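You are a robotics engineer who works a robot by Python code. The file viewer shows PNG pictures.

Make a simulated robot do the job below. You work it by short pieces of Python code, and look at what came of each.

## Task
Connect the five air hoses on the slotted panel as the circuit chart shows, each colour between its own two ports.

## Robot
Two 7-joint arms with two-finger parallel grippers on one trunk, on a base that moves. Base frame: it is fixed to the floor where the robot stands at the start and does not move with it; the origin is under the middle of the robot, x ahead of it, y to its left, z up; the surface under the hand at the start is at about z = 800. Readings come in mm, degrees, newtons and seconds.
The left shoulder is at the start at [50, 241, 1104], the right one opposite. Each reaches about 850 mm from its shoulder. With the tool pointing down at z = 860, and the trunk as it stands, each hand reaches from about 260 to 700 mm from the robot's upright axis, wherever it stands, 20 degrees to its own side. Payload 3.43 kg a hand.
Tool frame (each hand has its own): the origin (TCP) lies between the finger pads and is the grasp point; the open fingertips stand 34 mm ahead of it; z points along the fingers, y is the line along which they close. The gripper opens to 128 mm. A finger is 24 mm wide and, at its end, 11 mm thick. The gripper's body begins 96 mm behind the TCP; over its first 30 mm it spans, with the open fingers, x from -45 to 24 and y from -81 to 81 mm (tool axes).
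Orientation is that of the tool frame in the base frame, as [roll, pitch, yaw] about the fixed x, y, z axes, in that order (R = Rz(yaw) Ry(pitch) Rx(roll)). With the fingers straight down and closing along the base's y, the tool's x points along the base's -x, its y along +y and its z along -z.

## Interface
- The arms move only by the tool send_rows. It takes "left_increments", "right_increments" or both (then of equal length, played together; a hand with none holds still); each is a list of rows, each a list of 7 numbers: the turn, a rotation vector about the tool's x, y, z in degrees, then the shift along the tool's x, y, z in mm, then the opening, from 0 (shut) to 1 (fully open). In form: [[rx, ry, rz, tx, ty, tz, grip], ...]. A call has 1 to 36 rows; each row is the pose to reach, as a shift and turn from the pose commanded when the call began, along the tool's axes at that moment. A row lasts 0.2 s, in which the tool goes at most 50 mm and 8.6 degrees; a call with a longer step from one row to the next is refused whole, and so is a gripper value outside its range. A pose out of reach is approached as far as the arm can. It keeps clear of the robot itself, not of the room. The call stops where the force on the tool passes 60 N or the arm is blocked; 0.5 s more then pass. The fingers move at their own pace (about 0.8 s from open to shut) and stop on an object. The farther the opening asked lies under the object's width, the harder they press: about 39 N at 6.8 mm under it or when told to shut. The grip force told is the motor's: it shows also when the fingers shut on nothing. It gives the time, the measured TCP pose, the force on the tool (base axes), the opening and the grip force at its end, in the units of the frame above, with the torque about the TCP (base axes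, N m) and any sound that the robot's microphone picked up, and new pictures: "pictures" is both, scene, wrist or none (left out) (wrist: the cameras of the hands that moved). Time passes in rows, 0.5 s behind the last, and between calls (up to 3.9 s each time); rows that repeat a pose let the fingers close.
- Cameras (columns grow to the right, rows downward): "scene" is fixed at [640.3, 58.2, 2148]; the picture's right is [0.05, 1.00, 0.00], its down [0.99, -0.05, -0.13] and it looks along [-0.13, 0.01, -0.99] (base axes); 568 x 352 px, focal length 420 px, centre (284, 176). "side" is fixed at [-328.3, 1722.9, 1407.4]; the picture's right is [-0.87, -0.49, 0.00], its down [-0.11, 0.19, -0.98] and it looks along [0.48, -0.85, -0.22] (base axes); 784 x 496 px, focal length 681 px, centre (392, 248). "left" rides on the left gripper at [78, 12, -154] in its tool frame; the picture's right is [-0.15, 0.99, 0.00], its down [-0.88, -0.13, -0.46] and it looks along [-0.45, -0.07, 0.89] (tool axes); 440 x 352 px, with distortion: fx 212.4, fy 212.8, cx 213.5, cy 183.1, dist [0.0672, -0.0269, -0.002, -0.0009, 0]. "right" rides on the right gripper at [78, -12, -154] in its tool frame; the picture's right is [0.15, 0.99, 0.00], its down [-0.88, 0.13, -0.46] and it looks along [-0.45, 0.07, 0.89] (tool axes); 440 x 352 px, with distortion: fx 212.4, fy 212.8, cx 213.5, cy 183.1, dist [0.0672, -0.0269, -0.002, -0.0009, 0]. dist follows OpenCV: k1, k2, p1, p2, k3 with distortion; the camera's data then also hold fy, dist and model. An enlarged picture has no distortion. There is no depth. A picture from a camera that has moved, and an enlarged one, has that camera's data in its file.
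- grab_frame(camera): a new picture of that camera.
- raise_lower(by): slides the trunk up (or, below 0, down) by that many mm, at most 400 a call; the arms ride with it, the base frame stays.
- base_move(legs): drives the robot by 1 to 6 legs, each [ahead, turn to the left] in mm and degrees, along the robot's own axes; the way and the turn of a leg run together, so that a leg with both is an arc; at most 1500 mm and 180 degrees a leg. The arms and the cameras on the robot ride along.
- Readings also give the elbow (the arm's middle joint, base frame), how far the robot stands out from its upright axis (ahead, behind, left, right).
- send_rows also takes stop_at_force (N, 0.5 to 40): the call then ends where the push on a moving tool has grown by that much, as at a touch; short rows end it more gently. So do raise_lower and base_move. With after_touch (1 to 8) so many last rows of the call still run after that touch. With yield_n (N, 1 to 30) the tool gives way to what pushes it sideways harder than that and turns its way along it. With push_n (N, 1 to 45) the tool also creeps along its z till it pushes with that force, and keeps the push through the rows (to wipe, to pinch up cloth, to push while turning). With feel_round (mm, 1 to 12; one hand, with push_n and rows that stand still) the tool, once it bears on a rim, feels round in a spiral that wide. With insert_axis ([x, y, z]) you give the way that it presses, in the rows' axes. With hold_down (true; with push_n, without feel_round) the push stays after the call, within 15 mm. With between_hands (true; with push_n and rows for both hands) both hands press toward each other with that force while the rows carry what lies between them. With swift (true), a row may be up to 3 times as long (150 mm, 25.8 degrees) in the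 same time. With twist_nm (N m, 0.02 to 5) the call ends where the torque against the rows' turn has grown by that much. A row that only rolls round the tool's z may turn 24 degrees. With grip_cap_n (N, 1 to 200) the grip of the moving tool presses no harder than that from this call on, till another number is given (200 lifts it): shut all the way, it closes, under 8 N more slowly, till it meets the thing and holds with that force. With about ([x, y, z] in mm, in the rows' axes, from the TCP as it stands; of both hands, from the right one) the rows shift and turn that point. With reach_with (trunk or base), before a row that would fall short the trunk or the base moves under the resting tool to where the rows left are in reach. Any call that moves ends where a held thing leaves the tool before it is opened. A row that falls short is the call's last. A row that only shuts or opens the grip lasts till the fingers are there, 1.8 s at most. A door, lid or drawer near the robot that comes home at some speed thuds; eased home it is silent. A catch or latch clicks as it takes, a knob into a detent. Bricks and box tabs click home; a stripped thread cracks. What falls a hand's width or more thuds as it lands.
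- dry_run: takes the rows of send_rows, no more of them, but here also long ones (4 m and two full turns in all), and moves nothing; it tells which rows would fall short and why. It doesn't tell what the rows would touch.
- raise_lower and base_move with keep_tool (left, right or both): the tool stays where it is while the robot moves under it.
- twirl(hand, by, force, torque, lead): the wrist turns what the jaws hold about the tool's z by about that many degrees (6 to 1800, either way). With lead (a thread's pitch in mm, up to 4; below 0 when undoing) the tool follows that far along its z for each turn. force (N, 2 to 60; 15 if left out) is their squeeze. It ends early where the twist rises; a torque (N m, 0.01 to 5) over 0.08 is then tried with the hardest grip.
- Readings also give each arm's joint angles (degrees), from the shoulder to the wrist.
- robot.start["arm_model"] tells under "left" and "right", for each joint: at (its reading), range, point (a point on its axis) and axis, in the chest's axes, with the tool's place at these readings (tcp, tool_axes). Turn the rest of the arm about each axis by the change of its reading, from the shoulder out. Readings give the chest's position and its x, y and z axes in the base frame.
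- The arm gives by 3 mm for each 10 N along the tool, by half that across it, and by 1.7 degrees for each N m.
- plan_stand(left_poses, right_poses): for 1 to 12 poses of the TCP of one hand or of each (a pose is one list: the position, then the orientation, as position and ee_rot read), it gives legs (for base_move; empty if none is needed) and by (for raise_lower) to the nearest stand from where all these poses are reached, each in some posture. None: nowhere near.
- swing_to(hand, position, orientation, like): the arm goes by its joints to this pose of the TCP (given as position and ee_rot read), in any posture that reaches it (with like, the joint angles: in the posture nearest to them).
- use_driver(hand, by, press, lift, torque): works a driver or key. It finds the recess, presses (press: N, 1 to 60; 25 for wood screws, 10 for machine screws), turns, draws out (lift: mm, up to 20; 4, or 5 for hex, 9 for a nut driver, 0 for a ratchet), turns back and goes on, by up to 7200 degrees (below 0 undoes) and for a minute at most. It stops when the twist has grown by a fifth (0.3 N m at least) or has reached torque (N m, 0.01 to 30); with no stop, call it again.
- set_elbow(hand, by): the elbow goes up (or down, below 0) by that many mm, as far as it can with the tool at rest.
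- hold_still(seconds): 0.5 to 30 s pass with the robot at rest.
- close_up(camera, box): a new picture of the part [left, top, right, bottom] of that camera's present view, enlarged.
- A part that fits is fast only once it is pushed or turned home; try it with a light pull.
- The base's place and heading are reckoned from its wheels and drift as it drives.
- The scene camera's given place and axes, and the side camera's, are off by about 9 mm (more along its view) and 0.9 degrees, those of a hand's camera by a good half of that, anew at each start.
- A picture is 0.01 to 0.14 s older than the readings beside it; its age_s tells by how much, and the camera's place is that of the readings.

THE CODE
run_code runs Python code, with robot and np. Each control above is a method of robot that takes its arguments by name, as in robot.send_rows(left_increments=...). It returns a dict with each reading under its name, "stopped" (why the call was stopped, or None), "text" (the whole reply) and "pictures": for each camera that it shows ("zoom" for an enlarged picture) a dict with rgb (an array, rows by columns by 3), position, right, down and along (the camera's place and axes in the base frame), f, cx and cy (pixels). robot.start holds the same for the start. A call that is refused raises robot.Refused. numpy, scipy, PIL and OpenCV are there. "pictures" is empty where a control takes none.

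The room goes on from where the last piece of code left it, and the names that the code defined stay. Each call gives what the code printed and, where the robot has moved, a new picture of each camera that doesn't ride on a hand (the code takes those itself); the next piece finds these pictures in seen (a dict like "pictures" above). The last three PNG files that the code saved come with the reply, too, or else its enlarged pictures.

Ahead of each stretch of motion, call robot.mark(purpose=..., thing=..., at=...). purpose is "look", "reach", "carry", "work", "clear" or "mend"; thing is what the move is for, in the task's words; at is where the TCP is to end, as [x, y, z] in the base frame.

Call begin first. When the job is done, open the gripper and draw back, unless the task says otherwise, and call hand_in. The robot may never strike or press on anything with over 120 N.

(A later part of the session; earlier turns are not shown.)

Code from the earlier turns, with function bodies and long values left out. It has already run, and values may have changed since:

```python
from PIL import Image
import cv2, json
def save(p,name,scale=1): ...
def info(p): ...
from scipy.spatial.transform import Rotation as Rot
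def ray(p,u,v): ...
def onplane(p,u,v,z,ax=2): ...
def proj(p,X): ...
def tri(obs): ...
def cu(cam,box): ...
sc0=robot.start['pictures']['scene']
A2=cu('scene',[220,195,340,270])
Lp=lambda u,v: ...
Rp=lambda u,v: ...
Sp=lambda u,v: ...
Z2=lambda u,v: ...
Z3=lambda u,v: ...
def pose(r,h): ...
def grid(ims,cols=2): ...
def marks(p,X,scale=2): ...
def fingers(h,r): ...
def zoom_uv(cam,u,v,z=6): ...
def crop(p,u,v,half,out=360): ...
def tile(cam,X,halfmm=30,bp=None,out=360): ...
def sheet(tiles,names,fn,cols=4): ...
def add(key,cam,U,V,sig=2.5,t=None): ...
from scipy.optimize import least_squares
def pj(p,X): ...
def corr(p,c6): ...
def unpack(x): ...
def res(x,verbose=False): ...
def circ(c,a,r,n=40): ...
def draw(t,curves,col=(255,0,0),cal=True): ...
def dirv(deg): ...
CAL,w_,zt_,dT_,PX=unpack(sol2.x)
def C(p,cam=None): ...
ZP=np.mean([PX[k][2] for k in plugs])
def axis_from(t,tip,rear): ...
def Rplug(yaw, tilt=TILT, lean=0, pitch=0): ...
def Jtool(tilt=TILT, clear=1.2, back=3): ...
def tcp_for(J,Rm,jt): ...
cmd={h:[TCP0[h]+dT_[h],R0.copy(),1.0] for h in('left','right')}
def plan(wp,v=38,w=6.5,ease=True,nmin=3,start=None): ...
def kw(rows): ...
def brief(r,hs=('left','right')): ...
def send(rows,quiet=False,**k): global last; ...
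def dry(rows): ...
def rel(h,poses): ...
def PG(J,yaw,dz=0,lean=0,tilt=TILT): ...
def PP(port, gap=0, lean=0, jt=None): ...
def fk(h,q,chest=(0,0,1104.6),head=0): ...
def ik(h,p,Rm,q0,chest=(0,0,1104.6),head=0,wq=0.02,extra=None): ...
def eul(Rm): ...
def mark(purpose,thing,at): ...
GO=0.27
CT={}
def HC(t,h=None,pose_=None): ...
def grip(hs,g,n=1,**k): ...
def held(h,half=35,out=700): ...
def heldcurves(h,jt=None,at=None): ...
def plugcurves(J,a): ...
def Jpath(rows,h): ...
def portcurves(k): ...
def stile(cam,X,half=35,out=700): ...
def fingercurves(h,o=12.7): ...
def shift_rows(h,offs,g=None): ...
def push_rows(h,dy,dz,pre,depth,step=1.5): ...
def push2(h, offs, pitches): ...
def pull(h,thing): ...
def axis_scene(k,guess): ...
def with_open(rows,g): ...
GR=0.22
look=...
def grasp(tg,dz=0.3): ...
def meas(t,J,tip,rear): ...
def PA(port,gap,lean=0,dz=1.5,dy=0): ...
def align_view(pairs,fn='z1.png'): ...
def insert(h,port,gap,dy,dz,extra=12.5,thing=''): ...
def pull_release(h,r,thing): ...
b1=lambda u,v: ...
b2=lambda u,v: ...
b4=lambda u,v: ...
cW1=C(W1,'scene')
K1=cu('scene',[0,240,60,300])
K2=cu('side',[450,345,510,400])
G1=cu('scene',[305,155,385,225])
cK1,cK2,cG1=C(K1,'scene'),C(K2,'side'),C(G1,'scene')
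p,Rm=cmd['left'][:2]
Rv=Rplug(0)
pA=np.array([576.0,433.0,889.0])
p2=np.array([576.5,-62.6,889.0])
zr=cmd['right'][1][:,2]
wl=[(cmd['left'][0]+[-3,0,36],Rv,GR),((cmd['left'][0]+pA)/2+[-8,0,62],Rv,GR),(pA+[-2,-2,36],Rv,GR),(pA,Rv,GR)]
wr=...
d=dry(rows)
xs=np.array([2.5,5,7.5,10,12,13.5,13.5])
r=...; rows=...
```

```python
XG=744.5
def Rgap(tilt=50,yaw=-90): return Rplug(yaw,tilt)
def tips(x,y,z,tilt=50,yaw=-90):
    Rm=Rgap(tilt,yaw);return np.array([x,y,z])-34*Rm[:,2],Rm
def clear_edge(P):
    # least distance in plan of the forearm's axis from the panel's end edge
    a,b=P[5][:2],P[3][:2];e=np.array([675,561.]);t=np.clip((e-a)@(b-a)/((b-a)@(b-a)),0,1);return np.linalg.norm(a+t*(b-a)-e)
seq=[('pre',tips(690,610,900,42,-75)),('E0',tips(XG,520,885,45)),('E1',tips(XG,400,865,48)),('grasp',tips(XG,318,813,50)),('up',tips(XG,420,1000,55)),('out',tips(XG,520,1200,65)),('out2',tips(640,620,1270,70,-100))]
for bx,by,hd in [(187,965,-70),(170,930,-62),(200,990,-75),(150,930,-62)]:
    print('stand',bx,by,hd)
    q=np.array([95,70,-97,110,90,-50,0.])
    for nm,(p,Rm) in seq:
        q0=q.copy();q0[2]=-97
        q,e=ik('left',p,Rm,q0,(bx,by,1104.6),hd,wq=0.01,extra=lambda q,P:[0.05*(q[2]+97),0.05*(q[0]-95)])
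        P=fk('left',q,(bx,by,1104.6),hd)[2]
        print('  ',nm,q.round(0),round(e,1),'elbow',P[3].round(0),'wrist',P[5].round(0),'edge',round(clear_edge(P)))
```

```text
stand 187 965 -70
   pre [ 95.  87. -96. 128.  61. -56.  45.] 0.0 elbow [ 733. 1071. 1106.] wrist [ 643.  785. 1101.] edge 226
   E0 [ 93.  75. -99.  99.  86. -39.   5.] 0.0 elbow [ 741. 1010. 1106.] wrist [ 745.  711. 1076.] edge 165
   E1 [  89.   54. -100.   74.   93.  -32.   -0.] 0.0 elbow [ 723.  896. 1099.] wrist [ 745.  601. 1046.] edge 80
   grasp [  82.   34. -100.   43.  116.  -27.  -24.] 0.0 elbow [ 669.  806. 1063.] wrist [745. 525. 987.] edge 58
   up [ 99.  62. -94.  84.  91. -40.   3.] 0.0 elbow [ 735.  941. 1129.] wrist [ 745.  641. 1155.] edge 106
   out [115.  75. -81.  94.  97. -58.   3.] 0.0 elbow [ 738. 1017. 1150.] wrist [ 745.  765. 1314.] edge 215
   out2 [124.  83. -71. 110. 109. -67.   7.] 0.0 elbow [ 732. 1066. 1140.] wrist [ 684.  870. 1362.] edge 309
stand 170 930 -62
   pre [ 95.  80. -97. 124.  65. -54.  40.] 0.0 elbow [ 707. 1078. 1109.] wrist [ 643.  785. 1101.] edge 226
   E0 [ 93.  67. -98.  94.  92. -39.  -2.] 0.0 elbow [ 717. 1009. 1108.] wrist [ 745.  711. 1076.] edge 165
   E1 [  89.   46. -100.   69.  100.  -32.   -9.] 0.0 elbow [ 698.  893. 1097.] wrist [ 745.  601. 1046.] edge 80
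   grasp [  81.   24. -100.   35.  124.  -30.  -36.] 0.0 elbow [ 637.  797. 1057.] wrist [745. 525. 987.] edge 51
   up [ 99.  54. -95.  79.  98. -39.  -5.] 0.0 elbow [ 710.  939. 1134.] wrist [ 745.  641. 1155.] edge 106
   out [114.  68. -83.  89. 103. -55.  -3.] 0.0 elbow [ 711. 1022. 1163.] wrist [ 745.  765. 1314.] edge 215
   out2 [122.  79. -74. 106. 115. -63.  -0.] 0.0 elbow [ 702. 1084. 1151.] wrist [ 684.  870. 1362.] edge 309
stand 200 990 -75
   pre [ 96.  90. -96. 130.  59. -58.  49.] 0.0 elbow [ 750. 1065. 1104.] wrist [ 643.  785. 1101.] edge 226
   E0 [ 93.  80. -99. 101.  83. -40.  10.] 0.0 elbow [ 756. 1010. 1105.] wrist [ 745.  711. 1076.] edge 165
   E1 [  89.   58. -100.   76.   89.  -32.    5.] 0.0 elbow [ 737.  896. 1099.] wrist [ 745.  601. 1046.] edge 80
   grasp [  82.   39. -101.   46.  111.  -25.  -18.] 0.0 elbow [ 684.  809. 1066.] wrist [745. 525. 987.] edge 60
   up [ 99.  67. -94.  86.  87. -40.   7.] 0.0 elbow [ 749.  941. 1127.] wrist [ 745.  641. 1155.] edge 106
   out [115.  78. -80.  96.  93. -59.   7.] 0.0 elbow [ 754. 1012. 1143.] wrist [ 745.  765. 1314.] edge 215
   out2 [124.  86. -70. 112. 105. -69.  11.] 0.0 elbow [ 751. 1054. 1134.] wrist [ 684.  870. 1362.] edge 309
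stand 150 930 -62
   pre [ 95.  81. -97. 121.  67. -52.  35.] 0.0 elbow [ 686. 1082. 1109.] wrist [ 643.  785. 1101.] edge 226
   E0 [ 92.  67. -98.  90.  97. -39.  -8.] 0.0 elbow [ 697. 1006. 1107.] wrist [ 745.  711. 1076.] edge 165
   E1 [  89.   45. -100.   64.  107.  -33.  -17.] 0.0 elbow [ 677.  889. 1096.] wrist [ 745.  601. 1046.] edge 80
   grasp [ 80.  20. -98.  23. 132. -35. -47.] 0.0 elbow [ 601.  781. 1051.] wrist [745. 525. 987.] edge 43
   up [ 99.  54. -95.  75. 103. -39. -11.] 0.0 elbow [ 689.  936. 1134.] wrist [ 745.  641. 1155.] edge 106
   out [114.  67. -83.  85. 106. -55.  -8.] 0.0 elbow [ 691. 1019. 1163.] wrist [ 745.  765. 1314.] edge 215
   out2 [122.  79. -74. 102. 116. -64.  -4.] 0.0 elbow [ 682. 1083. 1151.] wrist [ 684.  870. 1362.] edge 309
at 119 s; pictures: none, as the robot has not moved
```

```python
TL=tips(470,110,975,25,0);TR=tips(430,-135,1030,10,0)
wl=[(cmd['left'][0]+[-4,0,40],cmd['left'][1],GR),(np.array([520,340,985.]),Rplug(0,15),0.3),(*TL,0.34)]
wr=[(cmd['right'][0]+[-4,0,40],cmd['right'][1],GR),(np.array([510,-85,1010.]),Rplug(0,10),GO),(*TR,GO)]
rows=plan({'left':wl,'right':wr},v=38);print(len(rows['left']))
d=dry(rows)
if 'every row' in d['text']:
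    mark('clear','the connected hoses',TL[0])
    r=send(rows);print(r['stands out'])
    mark('reach','red hose behind the panel',tips(XG,318,813)[0])
    r=robot.base_move(legs=[[0,98.1],[842,-8.1]]);last=r
    print(r['text'])
    Lv=robot.grab_frame(camera='left')['pictures']['left'];Rv_=robot.grab_frame(camera='right')['pictures']['right']
    Image.fromarray(grid([cv2.resize(x['rgb'],None,fx=1.8,fy=1.8) for x in(Lv,Rv_)])).save('z1.png')
```

```text
13
every row is in reach
t 122.3 stopped: None base [-0.1, -0.7, 0.0] chest [-0.5, 1.1, 1103.8]
left pos [ 454.   108.6 1006.7] err [-1.63 -1.4   0.89] roterr [-0.09  0.4   0.26] F [-0.8, 0.3, -0.3] Tq [-0.01, -0.01, 0.01] open 42.3 gf 0.0 
    q [110.2, 34.9, -89.5, 116.8, 85.7, -89.9, 82.1] elbow [298.0, 399.9, 1196.6]
right pos [ 424.4 -135.4 1062.4] err [ 0.3  -0.4  -1.08] roterr [ 0.1  -0.2   0.12] F [0.2, 0.2, 0.3] Tq [0.02, -0.03, 0.0] open 34.5 gf 0.1 
    q [115.7, 36.6, -85.0, 106.5, -73.8, 99.8, -108.3] elbow [285.4, -408.2, 1217.2]
[481.0, 280.0, 459.0, 470.0]
time: 131.0
left_position: [-159.5, 1287.6, 1005.8]
left_ee_rot: [-179.9, 24.8, -90.4]
left_contact_force: [-0.3, 0.5, 1.0]
left_torque: [0.0, -0.01, -0.02]
left_opening: 42.3
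left_gripper_force: 0.1
left_joint angles: [110.1, 35.1, -89.4, 117.0, 85.7, -89.8, 82.1]
left_elbow: [-454.3, 1135.8, 1195.9]
right_position: [85.4, 1254.0, 1062.2]
right_ee_rot: [179.9, 10.2, -90.6]
right_contact_force: [0.2, -1.1, -0.4]
right_torque: [0.03, 0.0, -0.02]
right_opening: 34.5
right_gripper_force: 0.1
right_joint angles: [115.6, 36.5, -85.0, 106.3, -73.8, 99.8, -108.3]
right_elbow: [357.9, 1113.3, 1218.9]
trunk travel left (down, up): [-276.0, 125.0]
robot x, y, heading: [-59.5, 832.1, 89.5]
stands out: [480.0, 280.0, 460.0, 469.0]
chest position: [-54.5, 831.2, 1104.3]
chest axes: [[0.0107, 0.9999, 0.0002], [-0.9999, 0.0107, 0.0], [0.0, -0.0002, 1.0]]
at 131 s; pictures: scene, side, z1.png
```

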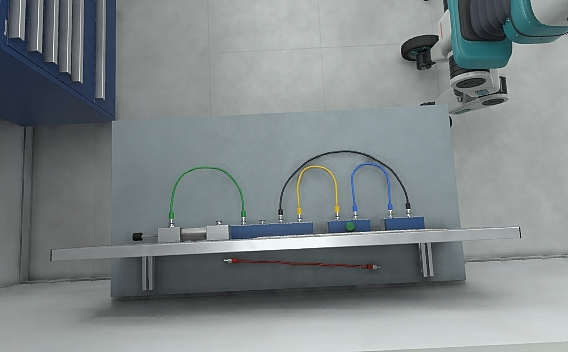

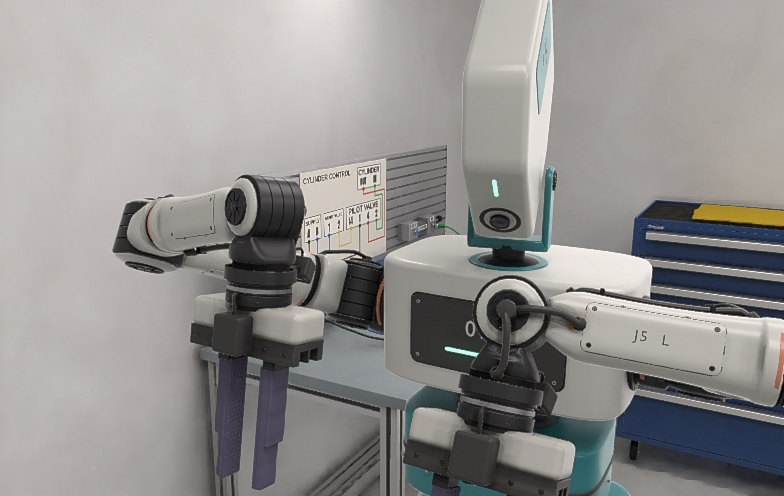

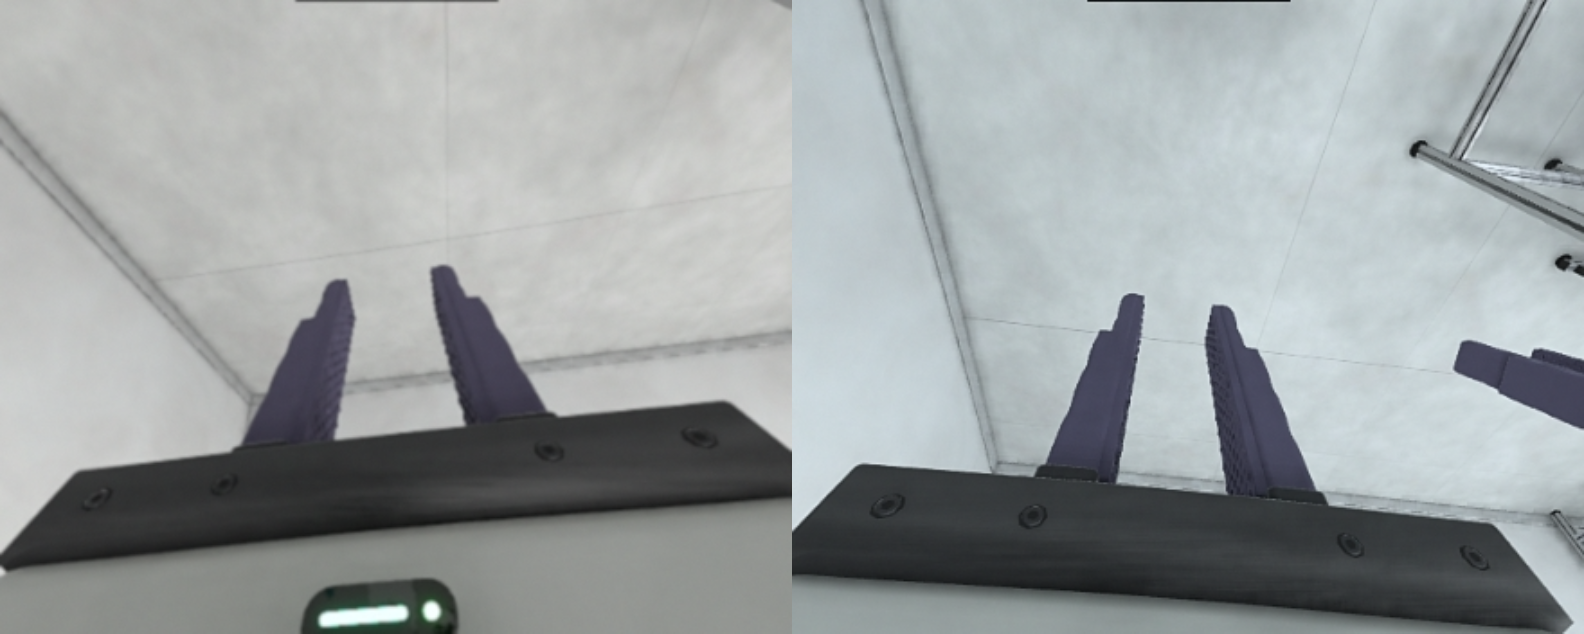

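```python
def sync(r,hs=('left','right')):
    for h in hs: p,Rm=pose(r,h);cmd[h][0]=p;cmd[h][1]=Rm
sync(last)
q=HC(dict(Rv_,cam='right'))
for uv in [(1418,148),(1552,165),(1565,262),(1556,516),(997,472),(935,200)]: print(uv,onplane(q,(uv[0]-792)/1.8,uv[1]/1.8,0))
B5=cu('scene',[385,0,568,135]);save(B5,'z1.png',2.5)
```

```text
(1418, 148) [-585.96 1310.43   -0.  ]
(1552, 165) [-976.81 1309.29    0.  ]
(1565, 262) [-1226.75  1581.04     0.  ]
(1556, 516) [-2291.48  3038.2      0.  ]
(997, 472) [ 832.51 3111.41    0.  ]
(935, 200) [ 803.45 1643.14    0.  ]
at 131 s; pictures: z1.png
```

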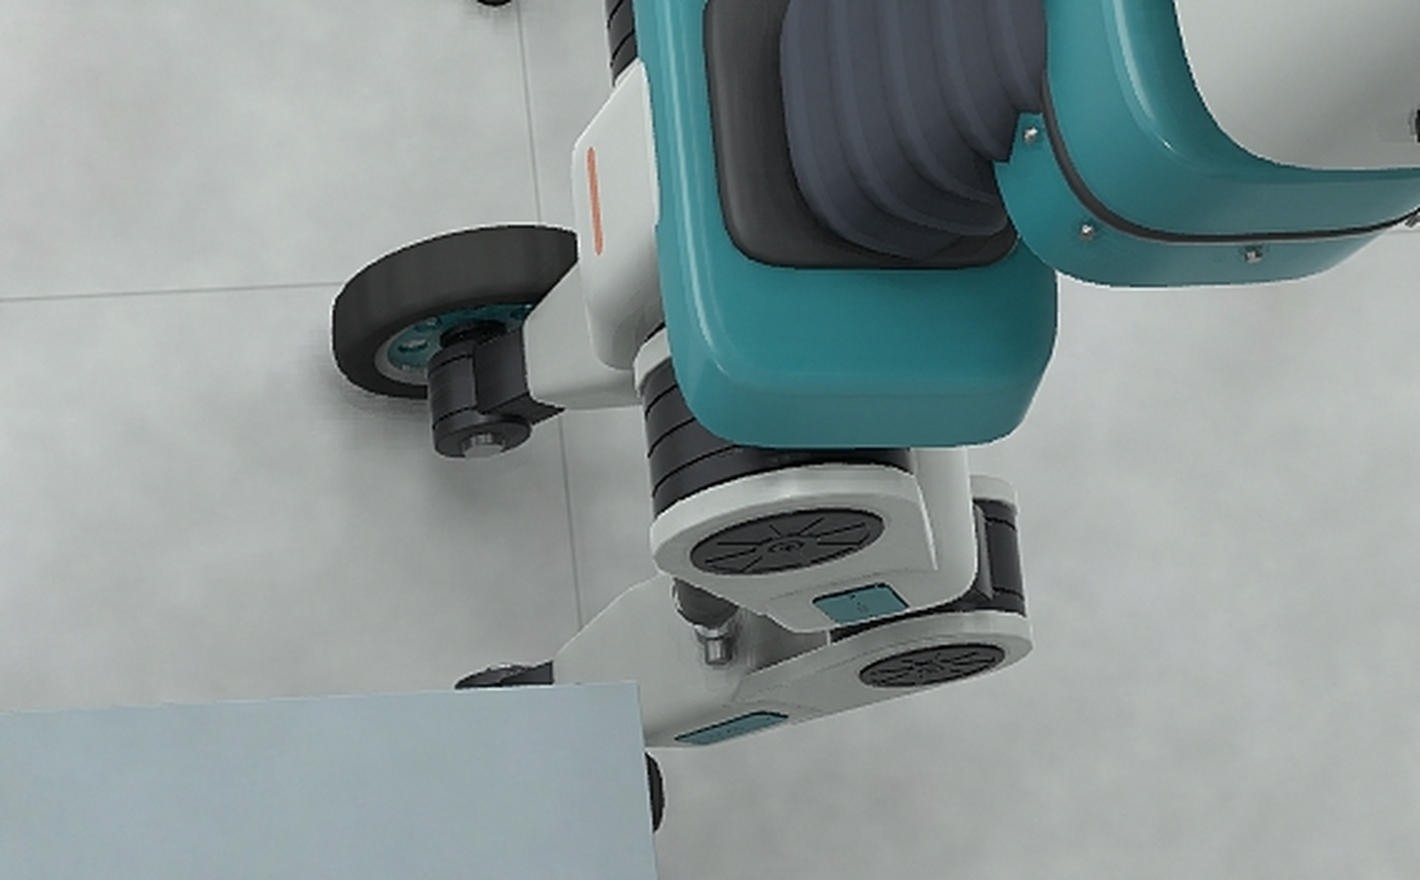

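```python
r=robot.base_move(legs=[[round(165*np.radians(89.5)),-89.5],[round(78*np.radians(66)),-66]]);last=r
sync(r);brief(r);print(r['stands out'],r.get('heard'))
Lv=robot.grab_frame(camera='left')['pictures']['left'];Rv_=robot.grab_frame(camera='right')['pictures']['right']
Image.fromarray(grid([cv2.resize(x['rgb'],None,fx=1.8,fy=1.8) for x in(Lv,Rv_)])).save('z1.png')
```

```text
t 138.3 stopped: None base [182.9, 948.4, -71.0] chest [186.7, 948.1, 1104.5]
left pos [ 439.3  552.8 1005.9] err [0. 0. 0.] roterr [0. 0. 0.] F [-0.3, 0.9, -0.4] Tq [-0.05, 0.03, 0.0] open 42.3 gf 0.0 
    q [110.0, 35.0, -89.4, 117.0, 85.6, -89.9, 82.1] elbow [666.7, 797.4, 1194.3]
right pos [ 198.3  503.4 1063.2] err [0. 0. 0.] roterr [0. 0. 0.] F [-0.6, -0.5, 1.1] Tq [-0.03, 0.04, -0.01] open 34.5 gf 0.1 
    q [115.5, 36.5, -85.0, 106.3, -73.9, 99.8, -108.4] elbow [-107.3, 544.5, 1218.1]
[480.0, 280.0, 460.0, 469.0] None
at 138 s; pictures: scene, side, z1.png
```

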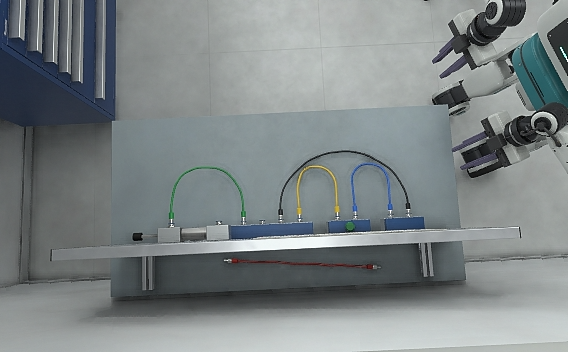

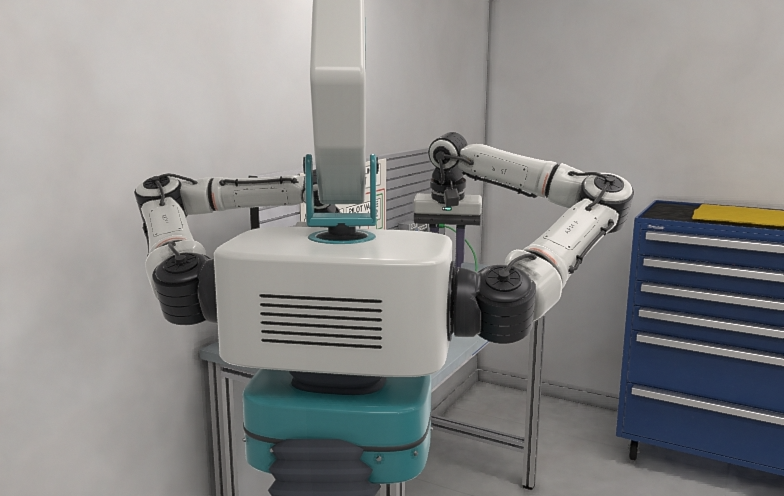

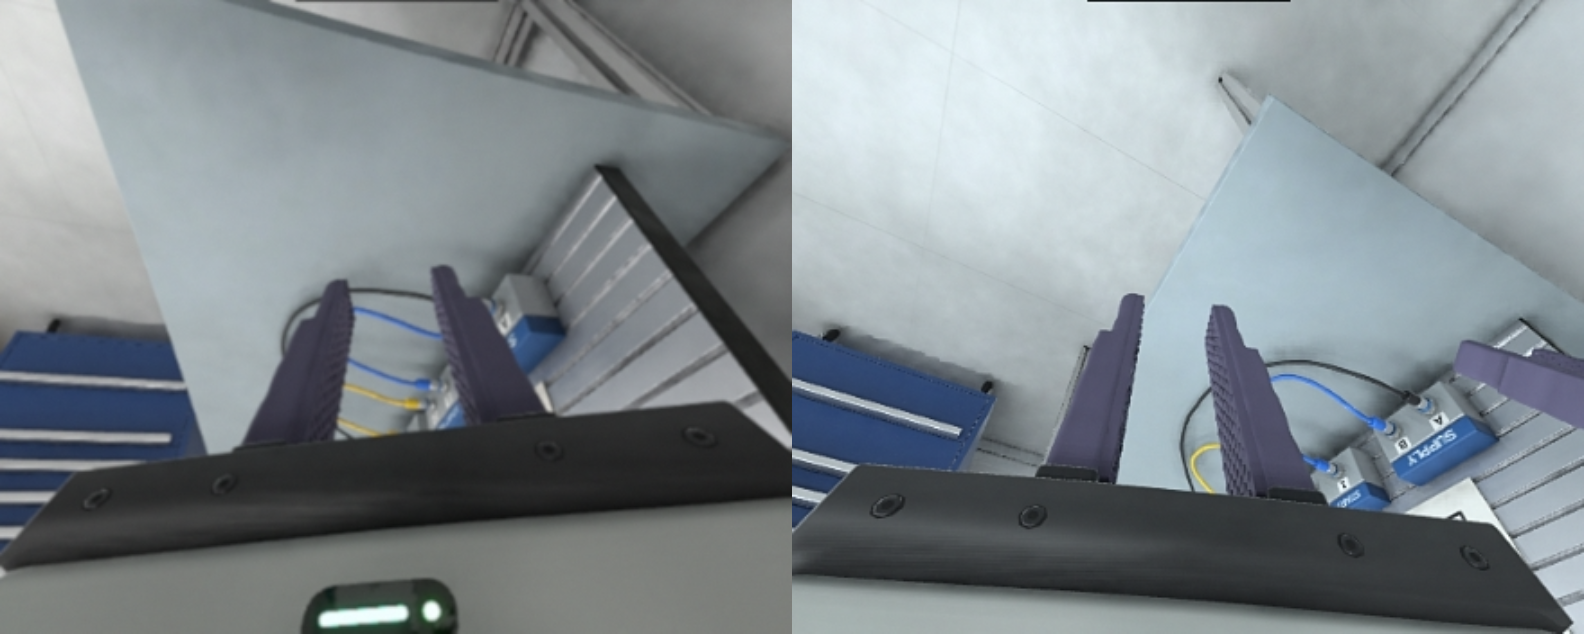

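```python
def fing(h,o=None,pose_=None):
    p,Rm=pose_ or cmd[h][:2];o=(last[h+'_opening'] if o is None else o)/2
    return [np.array([p+Rm@[sx*11.6,s*o,z] for sx,z in((-1,0),(-1,34),(1,34),(1,0))]) for s in(1,-1)]
def plate(h,pose_=None):
    p,Rm=pose_ or cmd[h][:2]
    return [np.array([p+Rm@[x,y,-96] for x,y in((-24,-64),(-24,64),(24,64),(24,-64),(-24,-64))])]
fl=stile('scene',cmd['left'][0]+34*cmd['left'][1][:,2],60);fr=stile('scene',cmd['right'][0]+34*cmd['right'][1][:,2],60)
LM={'pb':np.array([649.5,561,802.0]),'tfar':np.array([806.8,603.9,801.5]),'tnear':np.array([253.4,605,801.5])}
t1=look('left',LM['pb'],0,60);t2=look('right',LM['tnear'],0,60)
sheet([draw(fl,fing('left')+plate('left'),cal=False),draw(fr,fing('right')+plate('right'),cal=False),draw(t1,[circ(LM['pb'],[0,0,1],2)],cal=False),draw(t2,[circ(LM['tnear'],[0,0,1],2)],cal=False)],['fl','fr','pb','tn'],'z1.png',2)
```

```text
at 138 s; pictures: z1.png
```

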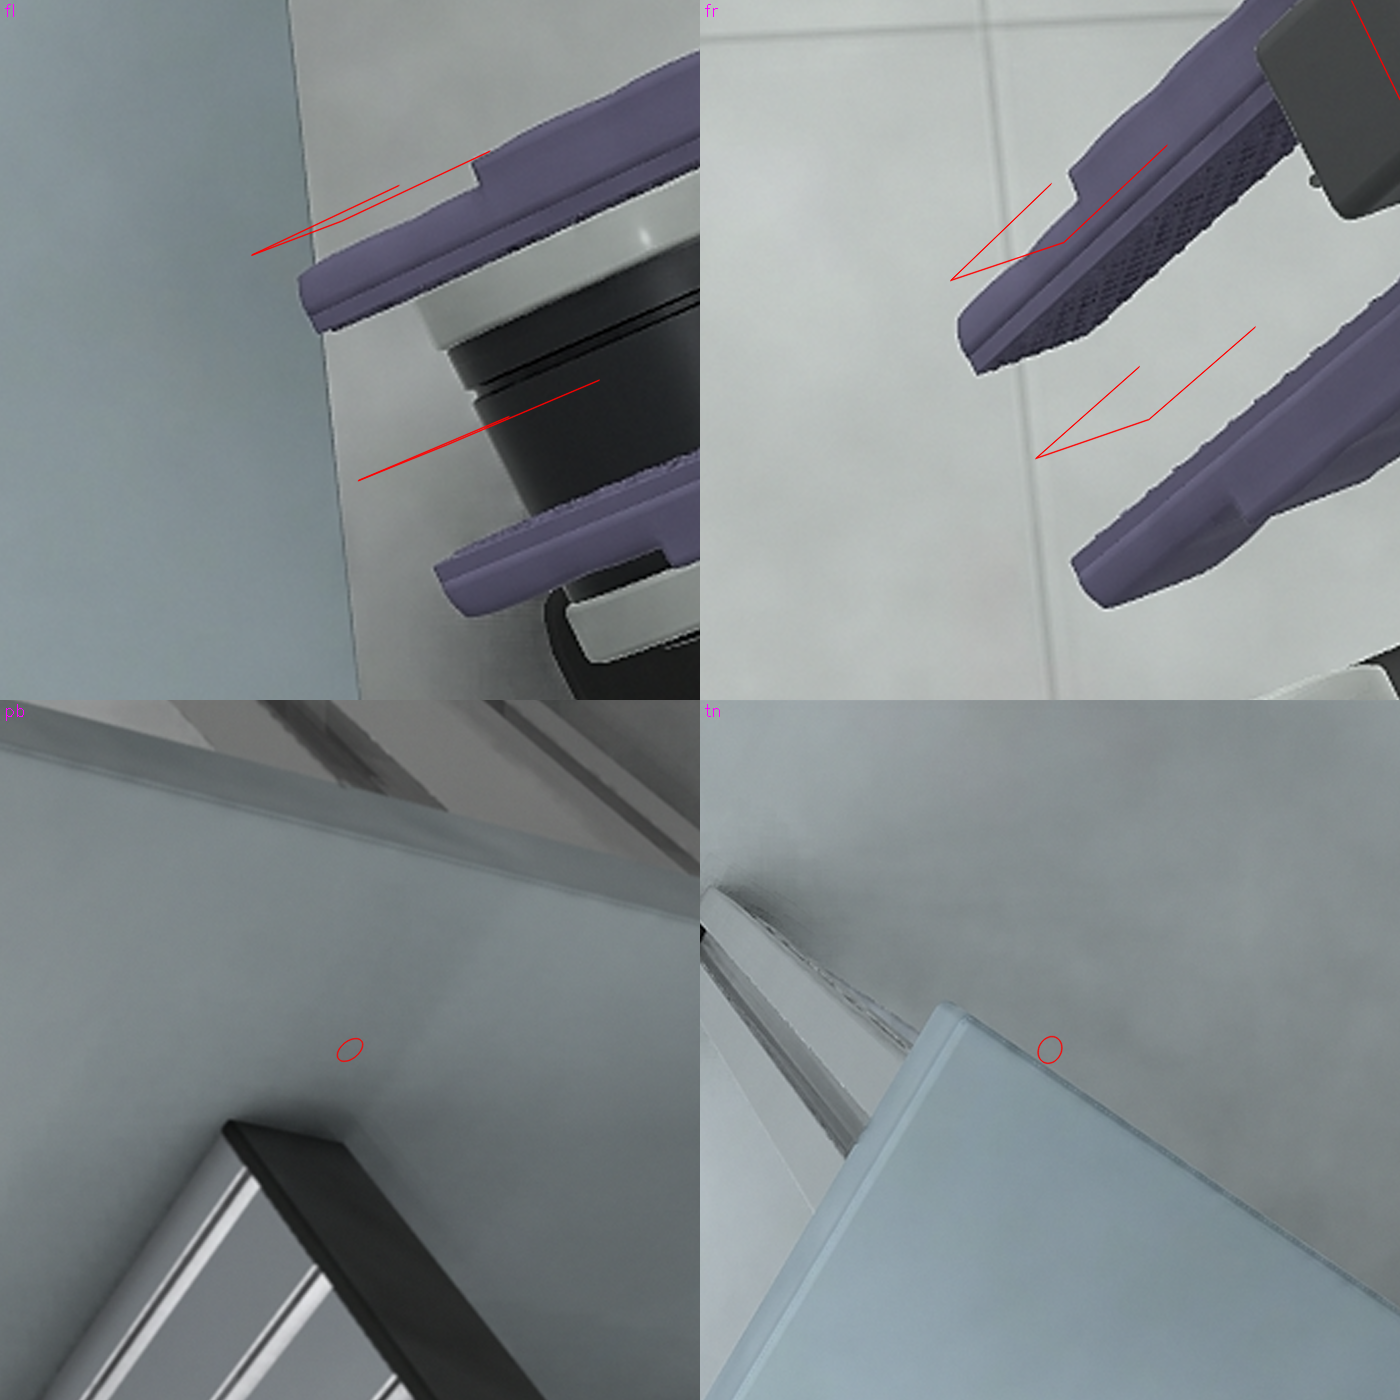

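```python
def pose_odo(r,h): return np.array(r[h+'_position'],float), Rot.from_euler('xyz',r[h+'_ee_rot'],degrees=True).as_matrix()
DR=np.zeros(3);DC=np.array([400.,550,0])
def Wt(p,Rm=None,d=None):
    d=DR if d is None else d;Z=Rot.from_euler('z',d[2],degrees=True).as_matrix()
    q=Z@(np.asarray(p,float)-DC)+DC+[d[0],d[1],0]
    return q if Rm is None else (q,Z@Rm)
def pose(r,h): return Wt(*pose_odo(r,h))
def nearest_corner(t,h,uv):
    o=last[h+'_opening']/2;c=[np.array([sx*11.6,s*o,34]) for sx in(-1,1) for s in(-1,1)]
    p,Rm=cmd[h][:2];return c[int(np.argmin([np.linalg.norm(pj(t,p+Rm@x)-uv) for x in c]))]
FOB=[(fl,'left',nearest_corner(fl,'left',(252,255)),(319,334)),(fl,'left',nearest_corner(fl,'left',(359,480)),(434,568)),
 (fr,'right',nearest_corner(fr,'right',(251,280)),(278,376)),(fr,'right',nearest_corner(fr,'right',(336,458)),(371,561)),(fr,'right',nearest_corner(fr,'right',(364,242)),(388,334))]
HOB=[(t1,'left',np.array([650,561,802.]),(231,420)),(t1,'left',np.array([674.5,561,802.]),(343,443)),(t2,'right',np.array([253.4,605,801.5]),(266,316))]
def fitdrift(FOB,HOB,d0):
    def f(d):
        r=[]
        for t,h,c,uv in FOB:
            p,Rm=Wt(*pose_odo(last,h),d);r+=list(pj(t,p+Rm@c)-uv)
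        for t,h,X,uv in HOB:
            ps=Wt(*pose_odo(last,h),d);q=dict(t);q['position']=ps[0]+ps[1]@CT[h][0];q['right'],q['down'],q['along']=(ps[1]@CT[h][1]).T
            r+=list((pj(q,X)-uv)*0.5)
        return np.array(r)
    s=least_squares(f,d0);print(s.x,s.fun.round(0));return s.x
fitdrift(FOB,[],np.zeros(3));fitdrift([],HOB,np.zeros(3))
DR=fitdrift(FOB,HOB,np.zeros(3));sync(last)
BASE=Wt([182.9,948.4,0]);HD=-71+DR[2];CH=Wt(last['chest position']);print(BASE,HD,CH,cmd['left'][0])
def predict(seq,q):
    for nm,(p,Rm) in seq:
        q0=q.copy()
        q,e=ik('left',p,Rm,q0,CH,HD,wq=0.01,extra=lambda q,P:[0.05*(q[2]+97),0.05*(q[0]-95)])
        P=fk('left',q,CH,HD)[2]
        print('  ',nm,q.round(0),round(e,1),'elbow',P[3].round(0),'wrist',P[5].round(0),'edge',round(clear_edge(P)))
predict(seq,np.array(last['left_joint angles']))
```

```text
[15.14  9.26  1.73] [ 2. 10.  0. -1. -0. -0. -2. -9.  1. -0.]
[15.45  7.35  1.71] [-4. -3. -1. -1.  4.  3.]
[15.23  8.81  1.61] [-1. 10. -3. -0. -1. -1. -3. -9.  1. -0. -5. -0. -3.  1.  1.  8.]
[187.02 950.95   0.  ] -69.389189152552 [ 190.83  950.76 1104.5 ] [ 454.44  562.71 1005.9 ]
   pre [ 96.  88. -97. 130.  61. -57.  45.] 0.0 elbow [ 734. 1071. 1105.] wrist [ 643.  785. 1101.] edge 226
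   E0 [ 93.  77. -99. 101.  85. -39.   6.] 0.0 elbow [ 744. 1010. 1106.] wrist [ 745.  711. 1076.] edge 165
   E1 [  90.   56. -100.   78.   90.  -32.    2.] 0.0 elbow [ 731.  896. 1099.] wrist [ 745.  601. 1046.] edge 80
   grasp [  82.   37. -101.   50.  110.  -25.  -19.] 0.0 elbow [ 684.  808. 1067.] wrist [745. 525. 987.] edge 60
   up [100.  64. -94.  87.  90. -40.   5.] 0.0 elbow [ 740.  941. 1129.] wrist [ 745.  641. 1155.] edge 106
   out [115.  76. -80.  96.  97. -58.   4.] 0.0 elbow [ 741. 1015. 1147.] wrist [ 745.  765. 1314.] edge 215
   out2 [124.  84. -70. 111. 110. -67.   7.] 0.0 elbow [ 734. 1063. 1137.] wrist [ 684.  870. 1362.] edge 309
at 138 s; pictures: none, as the robot has not moved
```

```python
GG=0.34;cmd['left'][2]=GG
W1=tips(590,635,1020,36,-78);W2=tips(728,600,1012,42,-89);W3=tips(XG,508,985,45)
rows=plan({'left':[(*W1,GG),(*W2,GG),(*W3,GG)]},v=26,w=5);print(len(rows['left']))
p0,r0,_=cmd['left']
print([ (p0+r0@x[3:6]+34*r0@Rot.from_rotvec(x[:3],degrees=True).apply([0,0,1])).round(0).tolist() for x in rows['left']])
d=dry(rows)
if 'every row' in d['text']:
    mark('reach','red hose behind the panel',tips(XG,318,813)[0])
    r=send(rows);print('elbow true',Wt(r['left_elbow']))
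    def gapview():
        p,Rm=cmd['left'][:2];c=p-100*Rm[:,2]
        u,v=proj(C(sc0,'scene'),c)[0];z=zoom_uv('scene',u,v,3.6);z['cam']='scene';z=C(z)
        return crop(z,284,176,284,1400)
    gv=gapview();gv['rgb']=gv['rgb'];
    zc=cmd['left'][0][2]+96*np.cos(np.radians(45))
    lines=[np.array([[x,450,zc],[x,700,zc]]) for x in(675,813.8)]
    o=draw(draw(gv,fing('left')+plate('left'),cal=False),lines,(0,0,255),cal=False)
    Image.fromarray(o['rgb'][260:1140]).save('z1.png')
    Lv=robot.grab_frame(camera='left')['pictures']['left'];save(Lv,'z2.png',2)
```

```text
18
[[465.0, 556.0, 978.0], [478.0, 572.0, 986.0], [497.0, 592.0, 996.0], [517.0, 609.0, 1005.0], [538.0, 622.0, 1012.0], [560.0, 631.0, 1017.0], [582.0, 635.0, 1020.0], [606.0, 634.0, 1020.0], [635.0, 630.0, 1020.0], [665.0, 625.0, 1018.0], [694.0, 618.0, 1017.0], [716.0, 609.0, 1014.0], [729.0, 599.0, 1012.0], [735.0, 583.0, 1007.0], [741.0, 558.0, 1000.0], [744.0, 532.0, 992.0], [744.0, 514.0, 987.0], [745.0, 508.0, 985.0]]
every row is in reach
t 142.2 stopped: None base [182.9, 948.3, -71.0] chest [188.5, 947.1, 1108.9]
left pos [ 742.84  531.01 1007.5 ] err [-1.66 -1.03 -1.54] roterr [ 0.1  -0.   -0.19] F [0.4, -0.2, 0.5] Tq [0.0, 0.0, 0.01] open 42.3 gf 0.2 
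    q [96.0, 73.8, -85.6, 98.4, 89.8, -55.0, 4.8] elbow [741.9, 978.6, 1122.9]
elbow true [ 744.95  996.85 1122.9 ]
at 142 s; pictures: scene, side, z1.png, z2.png
```

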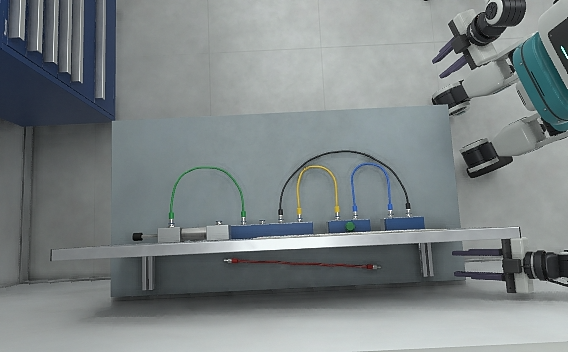

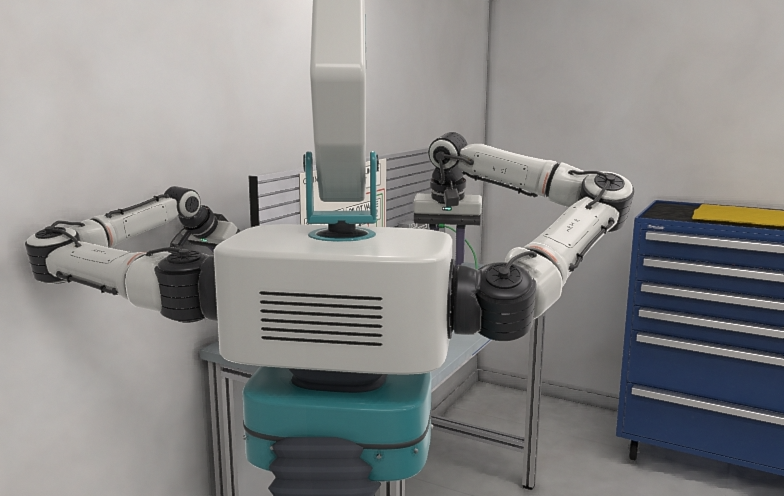

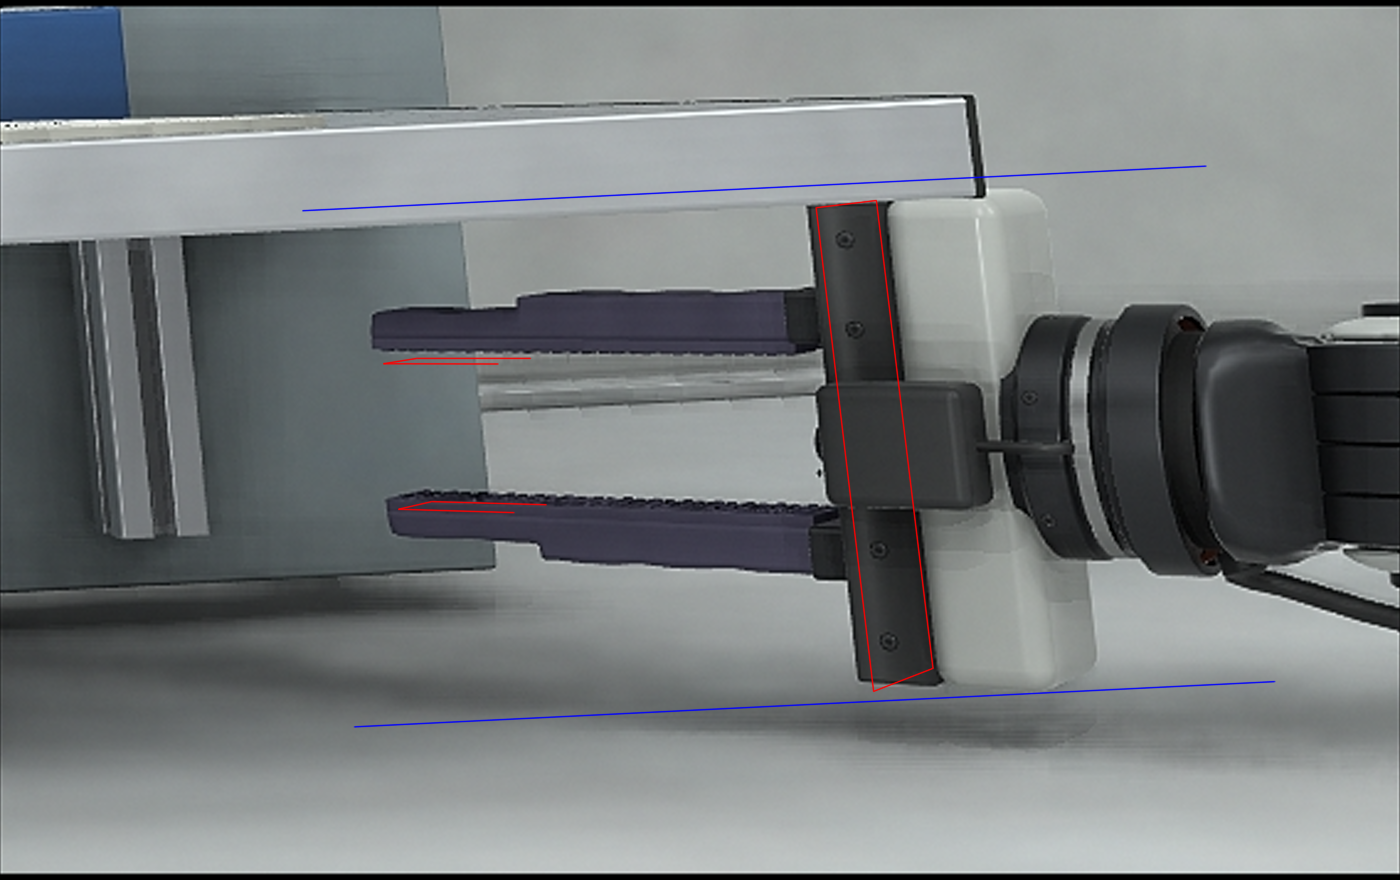

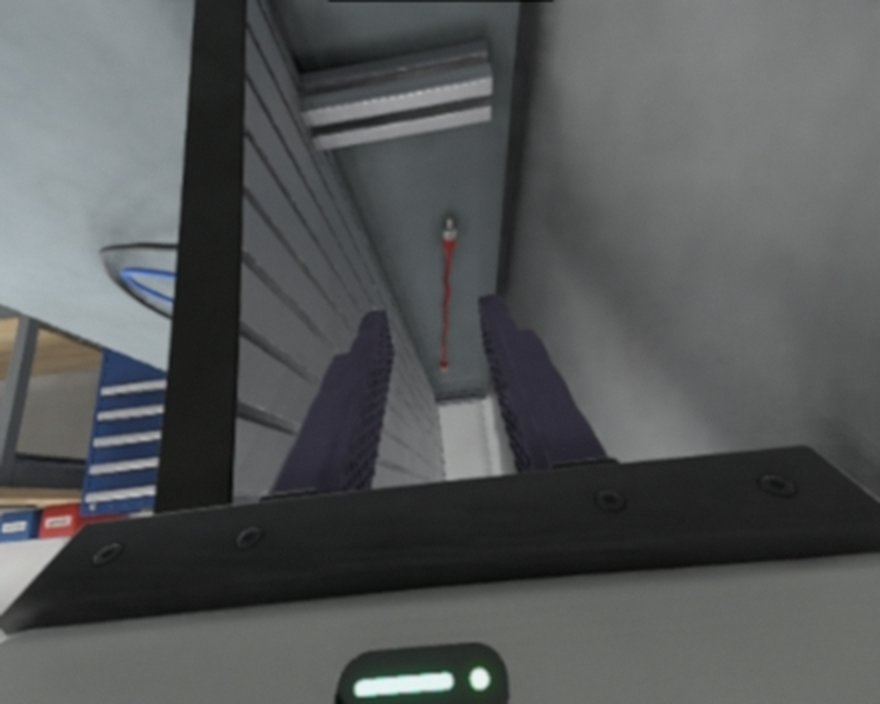

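```python
RED=np.array([753.7,321.1,ZP]);REDR=onplane(C(A2,'scene'),114/2,617/2,ZP);print(REDR)
def hz(cam,box):
    p=cu(cam,box);p['cam']=cam;return p
h1=hz('left',[185,85,265,149]);h2=hz('left',[85,0,165,64]);h3=hz('left',[70,190,150,254]);h4=hz('left',[205,5,285,69])
ims=[]
for h_ in(h1,h2,h3,h4):
    q=HC(h_);q=crop(q,220,176,220,700);q['cam']='left'
    cur=plugcurves(RED,dirv(86))+[np.array([[675,561,z] for z in np.linspace(802,1218,30)]),np.array([[650.3,561,z] for z in np.linspace(802,1218,30)]),np.array([[806.8,y,802] for y in np.linspace(-400,600,60)]),np.array([[788,467,831],[788,497,831],[675,497,831]])]
    cur=[c[((c-q['position'])@q['along'])>20] for c in cur]
    ims.append(draw(q,[c for c in cur if len(c)>1],cal=False))
sheet(ims,['1','2','3','4'],'z1.png',2);HQ=ims
```

```text
[ 714.5  -109.41  809.54]
at 142 s; pictures: z1.png
```

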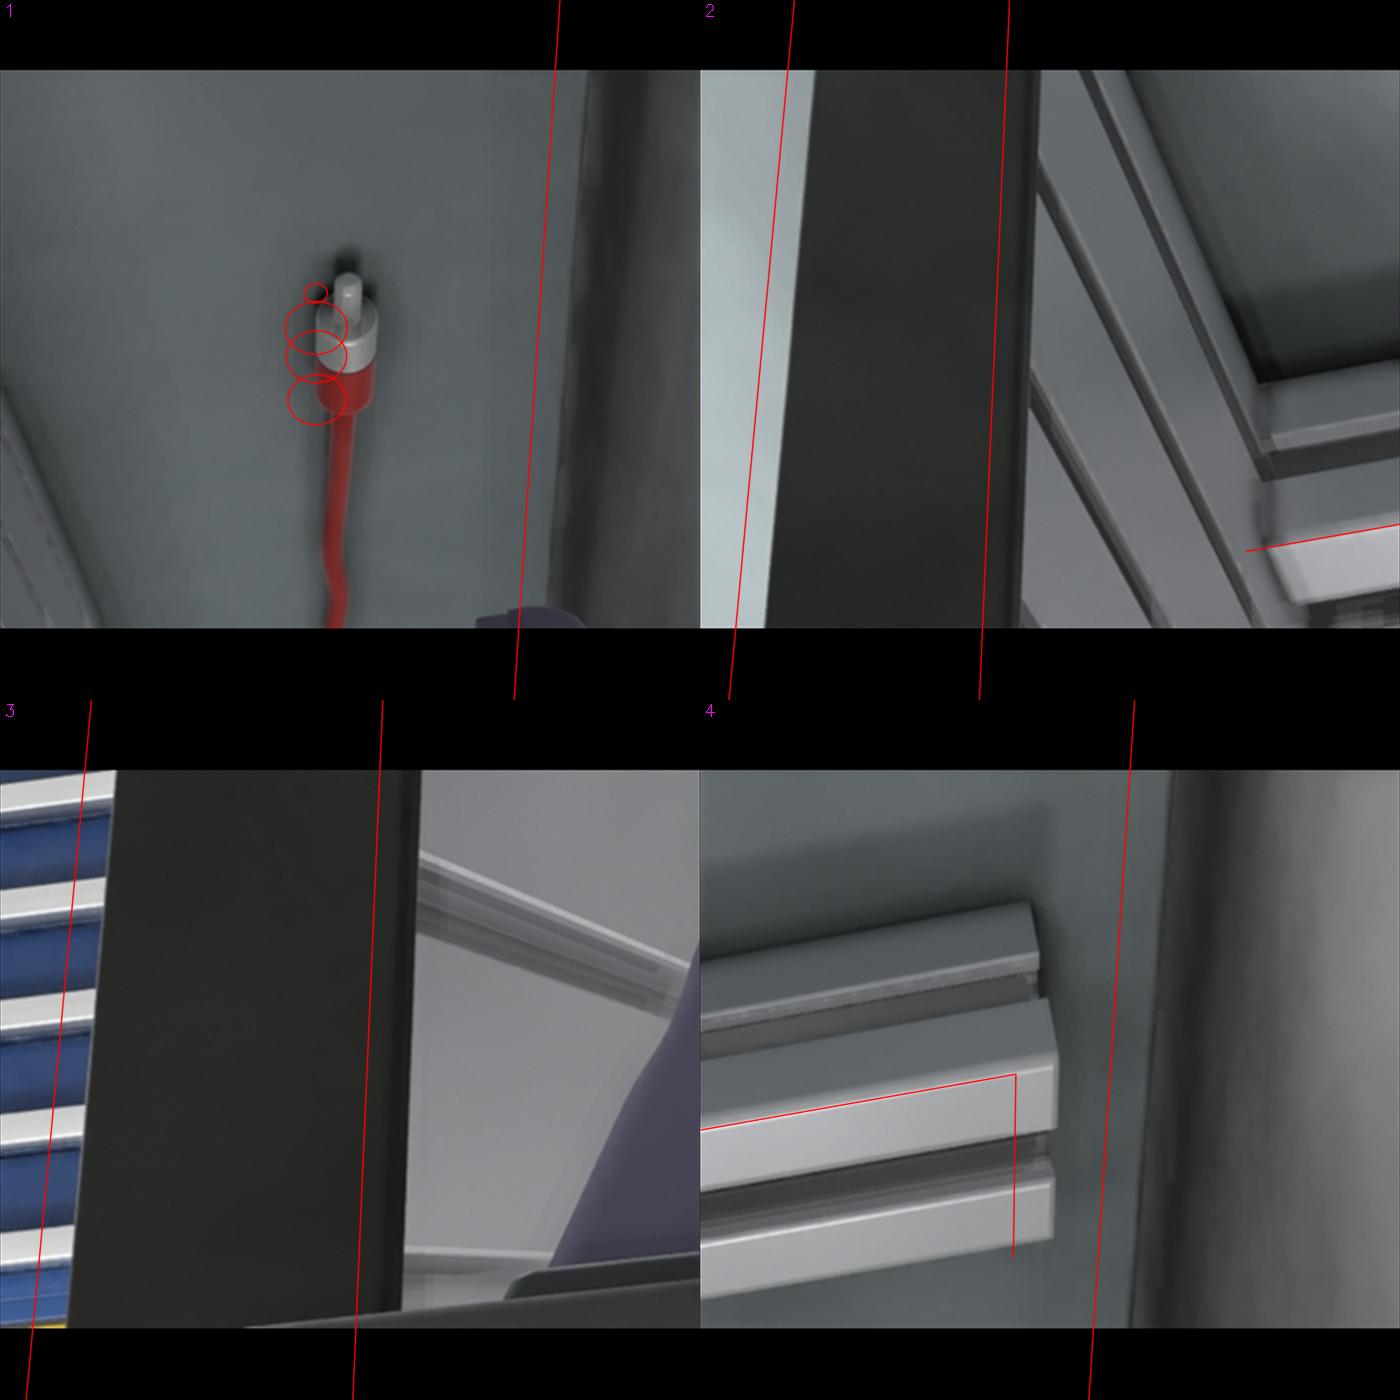

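```python
def at_pose(t,h,ps):
    q=dict(t);q['position']=ps[0]+ps[1]@CT[h][0];q['right'],q['down'],q['along']=(ps[1]@CT[h][1]).T;return q
def linedist(q,A,B,uv):
    a,b=pj(q,A),pj(q,B);d=(b-a)/np.linalg.norm(b-a);e=np.asarray(uv)-a;return d[0]*e[1]-d[1]*e[0]
PB=(np.array([675,561,900.]),np.array([675,561,1100.]));PF=(np.array([650.3,561,900.]),np.array([650.3,561,1100.]));TE=(np.array([806.8,500,802.]),np.array([806.8,100,802.]))
hp=[(0,RED+23.5*dirv(86),(348,284)),(0,RED,(346,349)),(3,np.array([788,497,831.]),(358,360)),(3,np.array([788,467,831.]),(353,537))]
hl=[(0,TE,(589,72)),(0,TE,(547,600)),(1,PB,(341,72)),(1,PB,(320,625)),(1,PF,(116,72)),(1,PF,(65,625)),(2,PB,(422,72)),(2,PB,(401,608)),(2,PF,(117,72)),(2,PF,(67,625)),(3,TE,(472,72)),(3,TE,(428,625))]
sp=[(np.array([-11.6,-21.2,34]),(372,349+260)),(np.array([-11.6,21.2,34]),(388,499+260)),(np.array([-24,64,-96.]),(860,681+260))]
def pp(x,ps): return ps[0]+x[:3],Rot.from_rotvec(x[3:6],degrees=True).as_matrix()@ps[1]
def f(x,useh=1,uses=1):
    ps=pp(x,cmd['left']);r=[]
    for i,X,uv in hp: r+=list(useh*(pj(at_pose(HQ[i],'left',ps),X)-uv)/6)
    for i,Ln,uv in hl: r.append(useh*linedist(at_pose(HQ[i],'left',ps),*Ln,uv)/6)
    for c,uv in sp: r+=list(uses*(pj(gv,ps[0]+ps[1]@c)-uv)/3)
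    return np.r_[r,x[:2]/8,x[2]/2,x[3:5]/0.5,x[5]/1.0]
for a,b in((1,0),(0,1),(1,1)):
    s=least_squares(lambda x:f(x,a,b),np.zeros(6));print(a,b,s.x,s.fun.round(1))
ps=pp(s.x,cmd['left'])
print('body corners x',[round((ps[0]+ps[1]@np.array([x,y,z]))[0],1) for y in(-64,64) for x in(-24,24) for z in(-96,-150)])
```

```text
1 0 [-4.86 -2.85 -1.08  0.05  0.12 -0.37] [-0.5  0.3 -0.2  0.2  0.  -1.2 -0.1  0.6 -0.1 -0.1 -0.2 -0.2  0.2  0.4 -0.4 -0.4  0.3  0.4  0.2  0.2 -0.  -0.  -0.  -0.  -0.  -0.  -0.6 -0.4 -0.5
  0.1  0.2 -0.4]
0 1 [-3.46 -2.91  0.11  0.02  0.1  -0.29] [-0.  -0.  -0.  -0.  -0.  -0.  -0.  -0.  -0.  -0.  -0.  -0.  -0.  -0.  -0.  -0.  -0.  -0.  -0.  -0.   0.3  0.9 -0.3 -0.6  0.  -0.2 -0.4 -0.4  0.1
  0.   0.2 -0.3]
1 1 [-4.14 -2.   -1.12 -0.14  0.28 -0.46] [-0.4  0.  -0.1 -0.1 -0.2 -0.8 -0.2  0.9 -0.1 -0.  -0.2 -0.4  0.3  0.5 -0.9 -1.   0.3  0.3  0.1  0.2  0.8 -0.2 -0.  -1.7  0.2 -0.9 -0.5 -0.2 -0.6
 -0.3  0.6 -0.5]
body corners x [np.float64(677.2), np.float64(677.7), np.float64(677.3), np.float64(677.8), np.float64(805.2), np.float64(805.7), np.float64(805.3), np.float64(805.8)]
at 142 s; pictures: none, as the robot has not moved
```

```python
def rebase(h,ps):
    # take ps as the true commanded pose, and shift the drift model to match
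    global DR
    old=cmd[h][0].copy();oldR=cmd[h][1].copy();cmd[h][0],cmd[h][1]=ps
rebase('left',ps)
W3b=tips(XG,500,980,45);W4=tips(XG,385,880,48.5)
rows=plan({'left':[(*W3b,GG),(*W4,GG)]},v=9,w=2);print(len(rows['left']))
print((cmd['left'][0]+rows['left'][:4,3:6]@cmd['left'][1].T).round(1))
d=dry(rows)
if 'every row' in d['text']:
    r=send(rows,stop_at_force=5);print('elbow true',Wt(r['left_elbow']))
    def showgap():
        global gv
        gv=gapview();zc=(cmd['left'][0]-96*cmd['left'][1][:,2])[2]
        lines=[np.array([[x,350,zc],[x,700,zc]]) for x in(675,813.8)]
        o=draw(draw(gv,fing('left')+plate('left'),cal=False),lines,(0,0,255),cal=False)
        Image.fromarray(o['rgb'][260:1140]).save('z1.png')
    showgap()
    tl=look('left',RED,86,60)
    sheet([draw(tl,plugcurves(RED,dirv(86))+[np.array([[806.8,y,802] for y in(250,400)])],cal=False)],['L'],'z2.png',1)
```

```text
20
[[ 742.   528.2 1006.8]
 [ 744.5  523.7 1003.8]
 [ 744.5  516.9  998.9]
 [ 744.5  510.2  993.9]]
every row is in reach
t 149.3 stopped: None base [182.9, 948.3, -71.0] chest [187.1, 947.5, 1102.3]
left pos [749.41 411.35 903.  ] err [4.91 0.88 0.47] roterr [ 0.2  -0.07  0.29] F [1.0, 1.4, 0.7] Tq [-0.03, 0.01, 0.03] open 42.3 gf 0.0 
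    q [87.0, 53.7, -93.2, 74.3, 89.5, -35.8, 0.3] elbow [721.4, 869.0, 1090.6]
elbow true [ 727.54  886.72 1090.6 ]
at 149 s; pictures: scene, side, z1.png, z2.png
```

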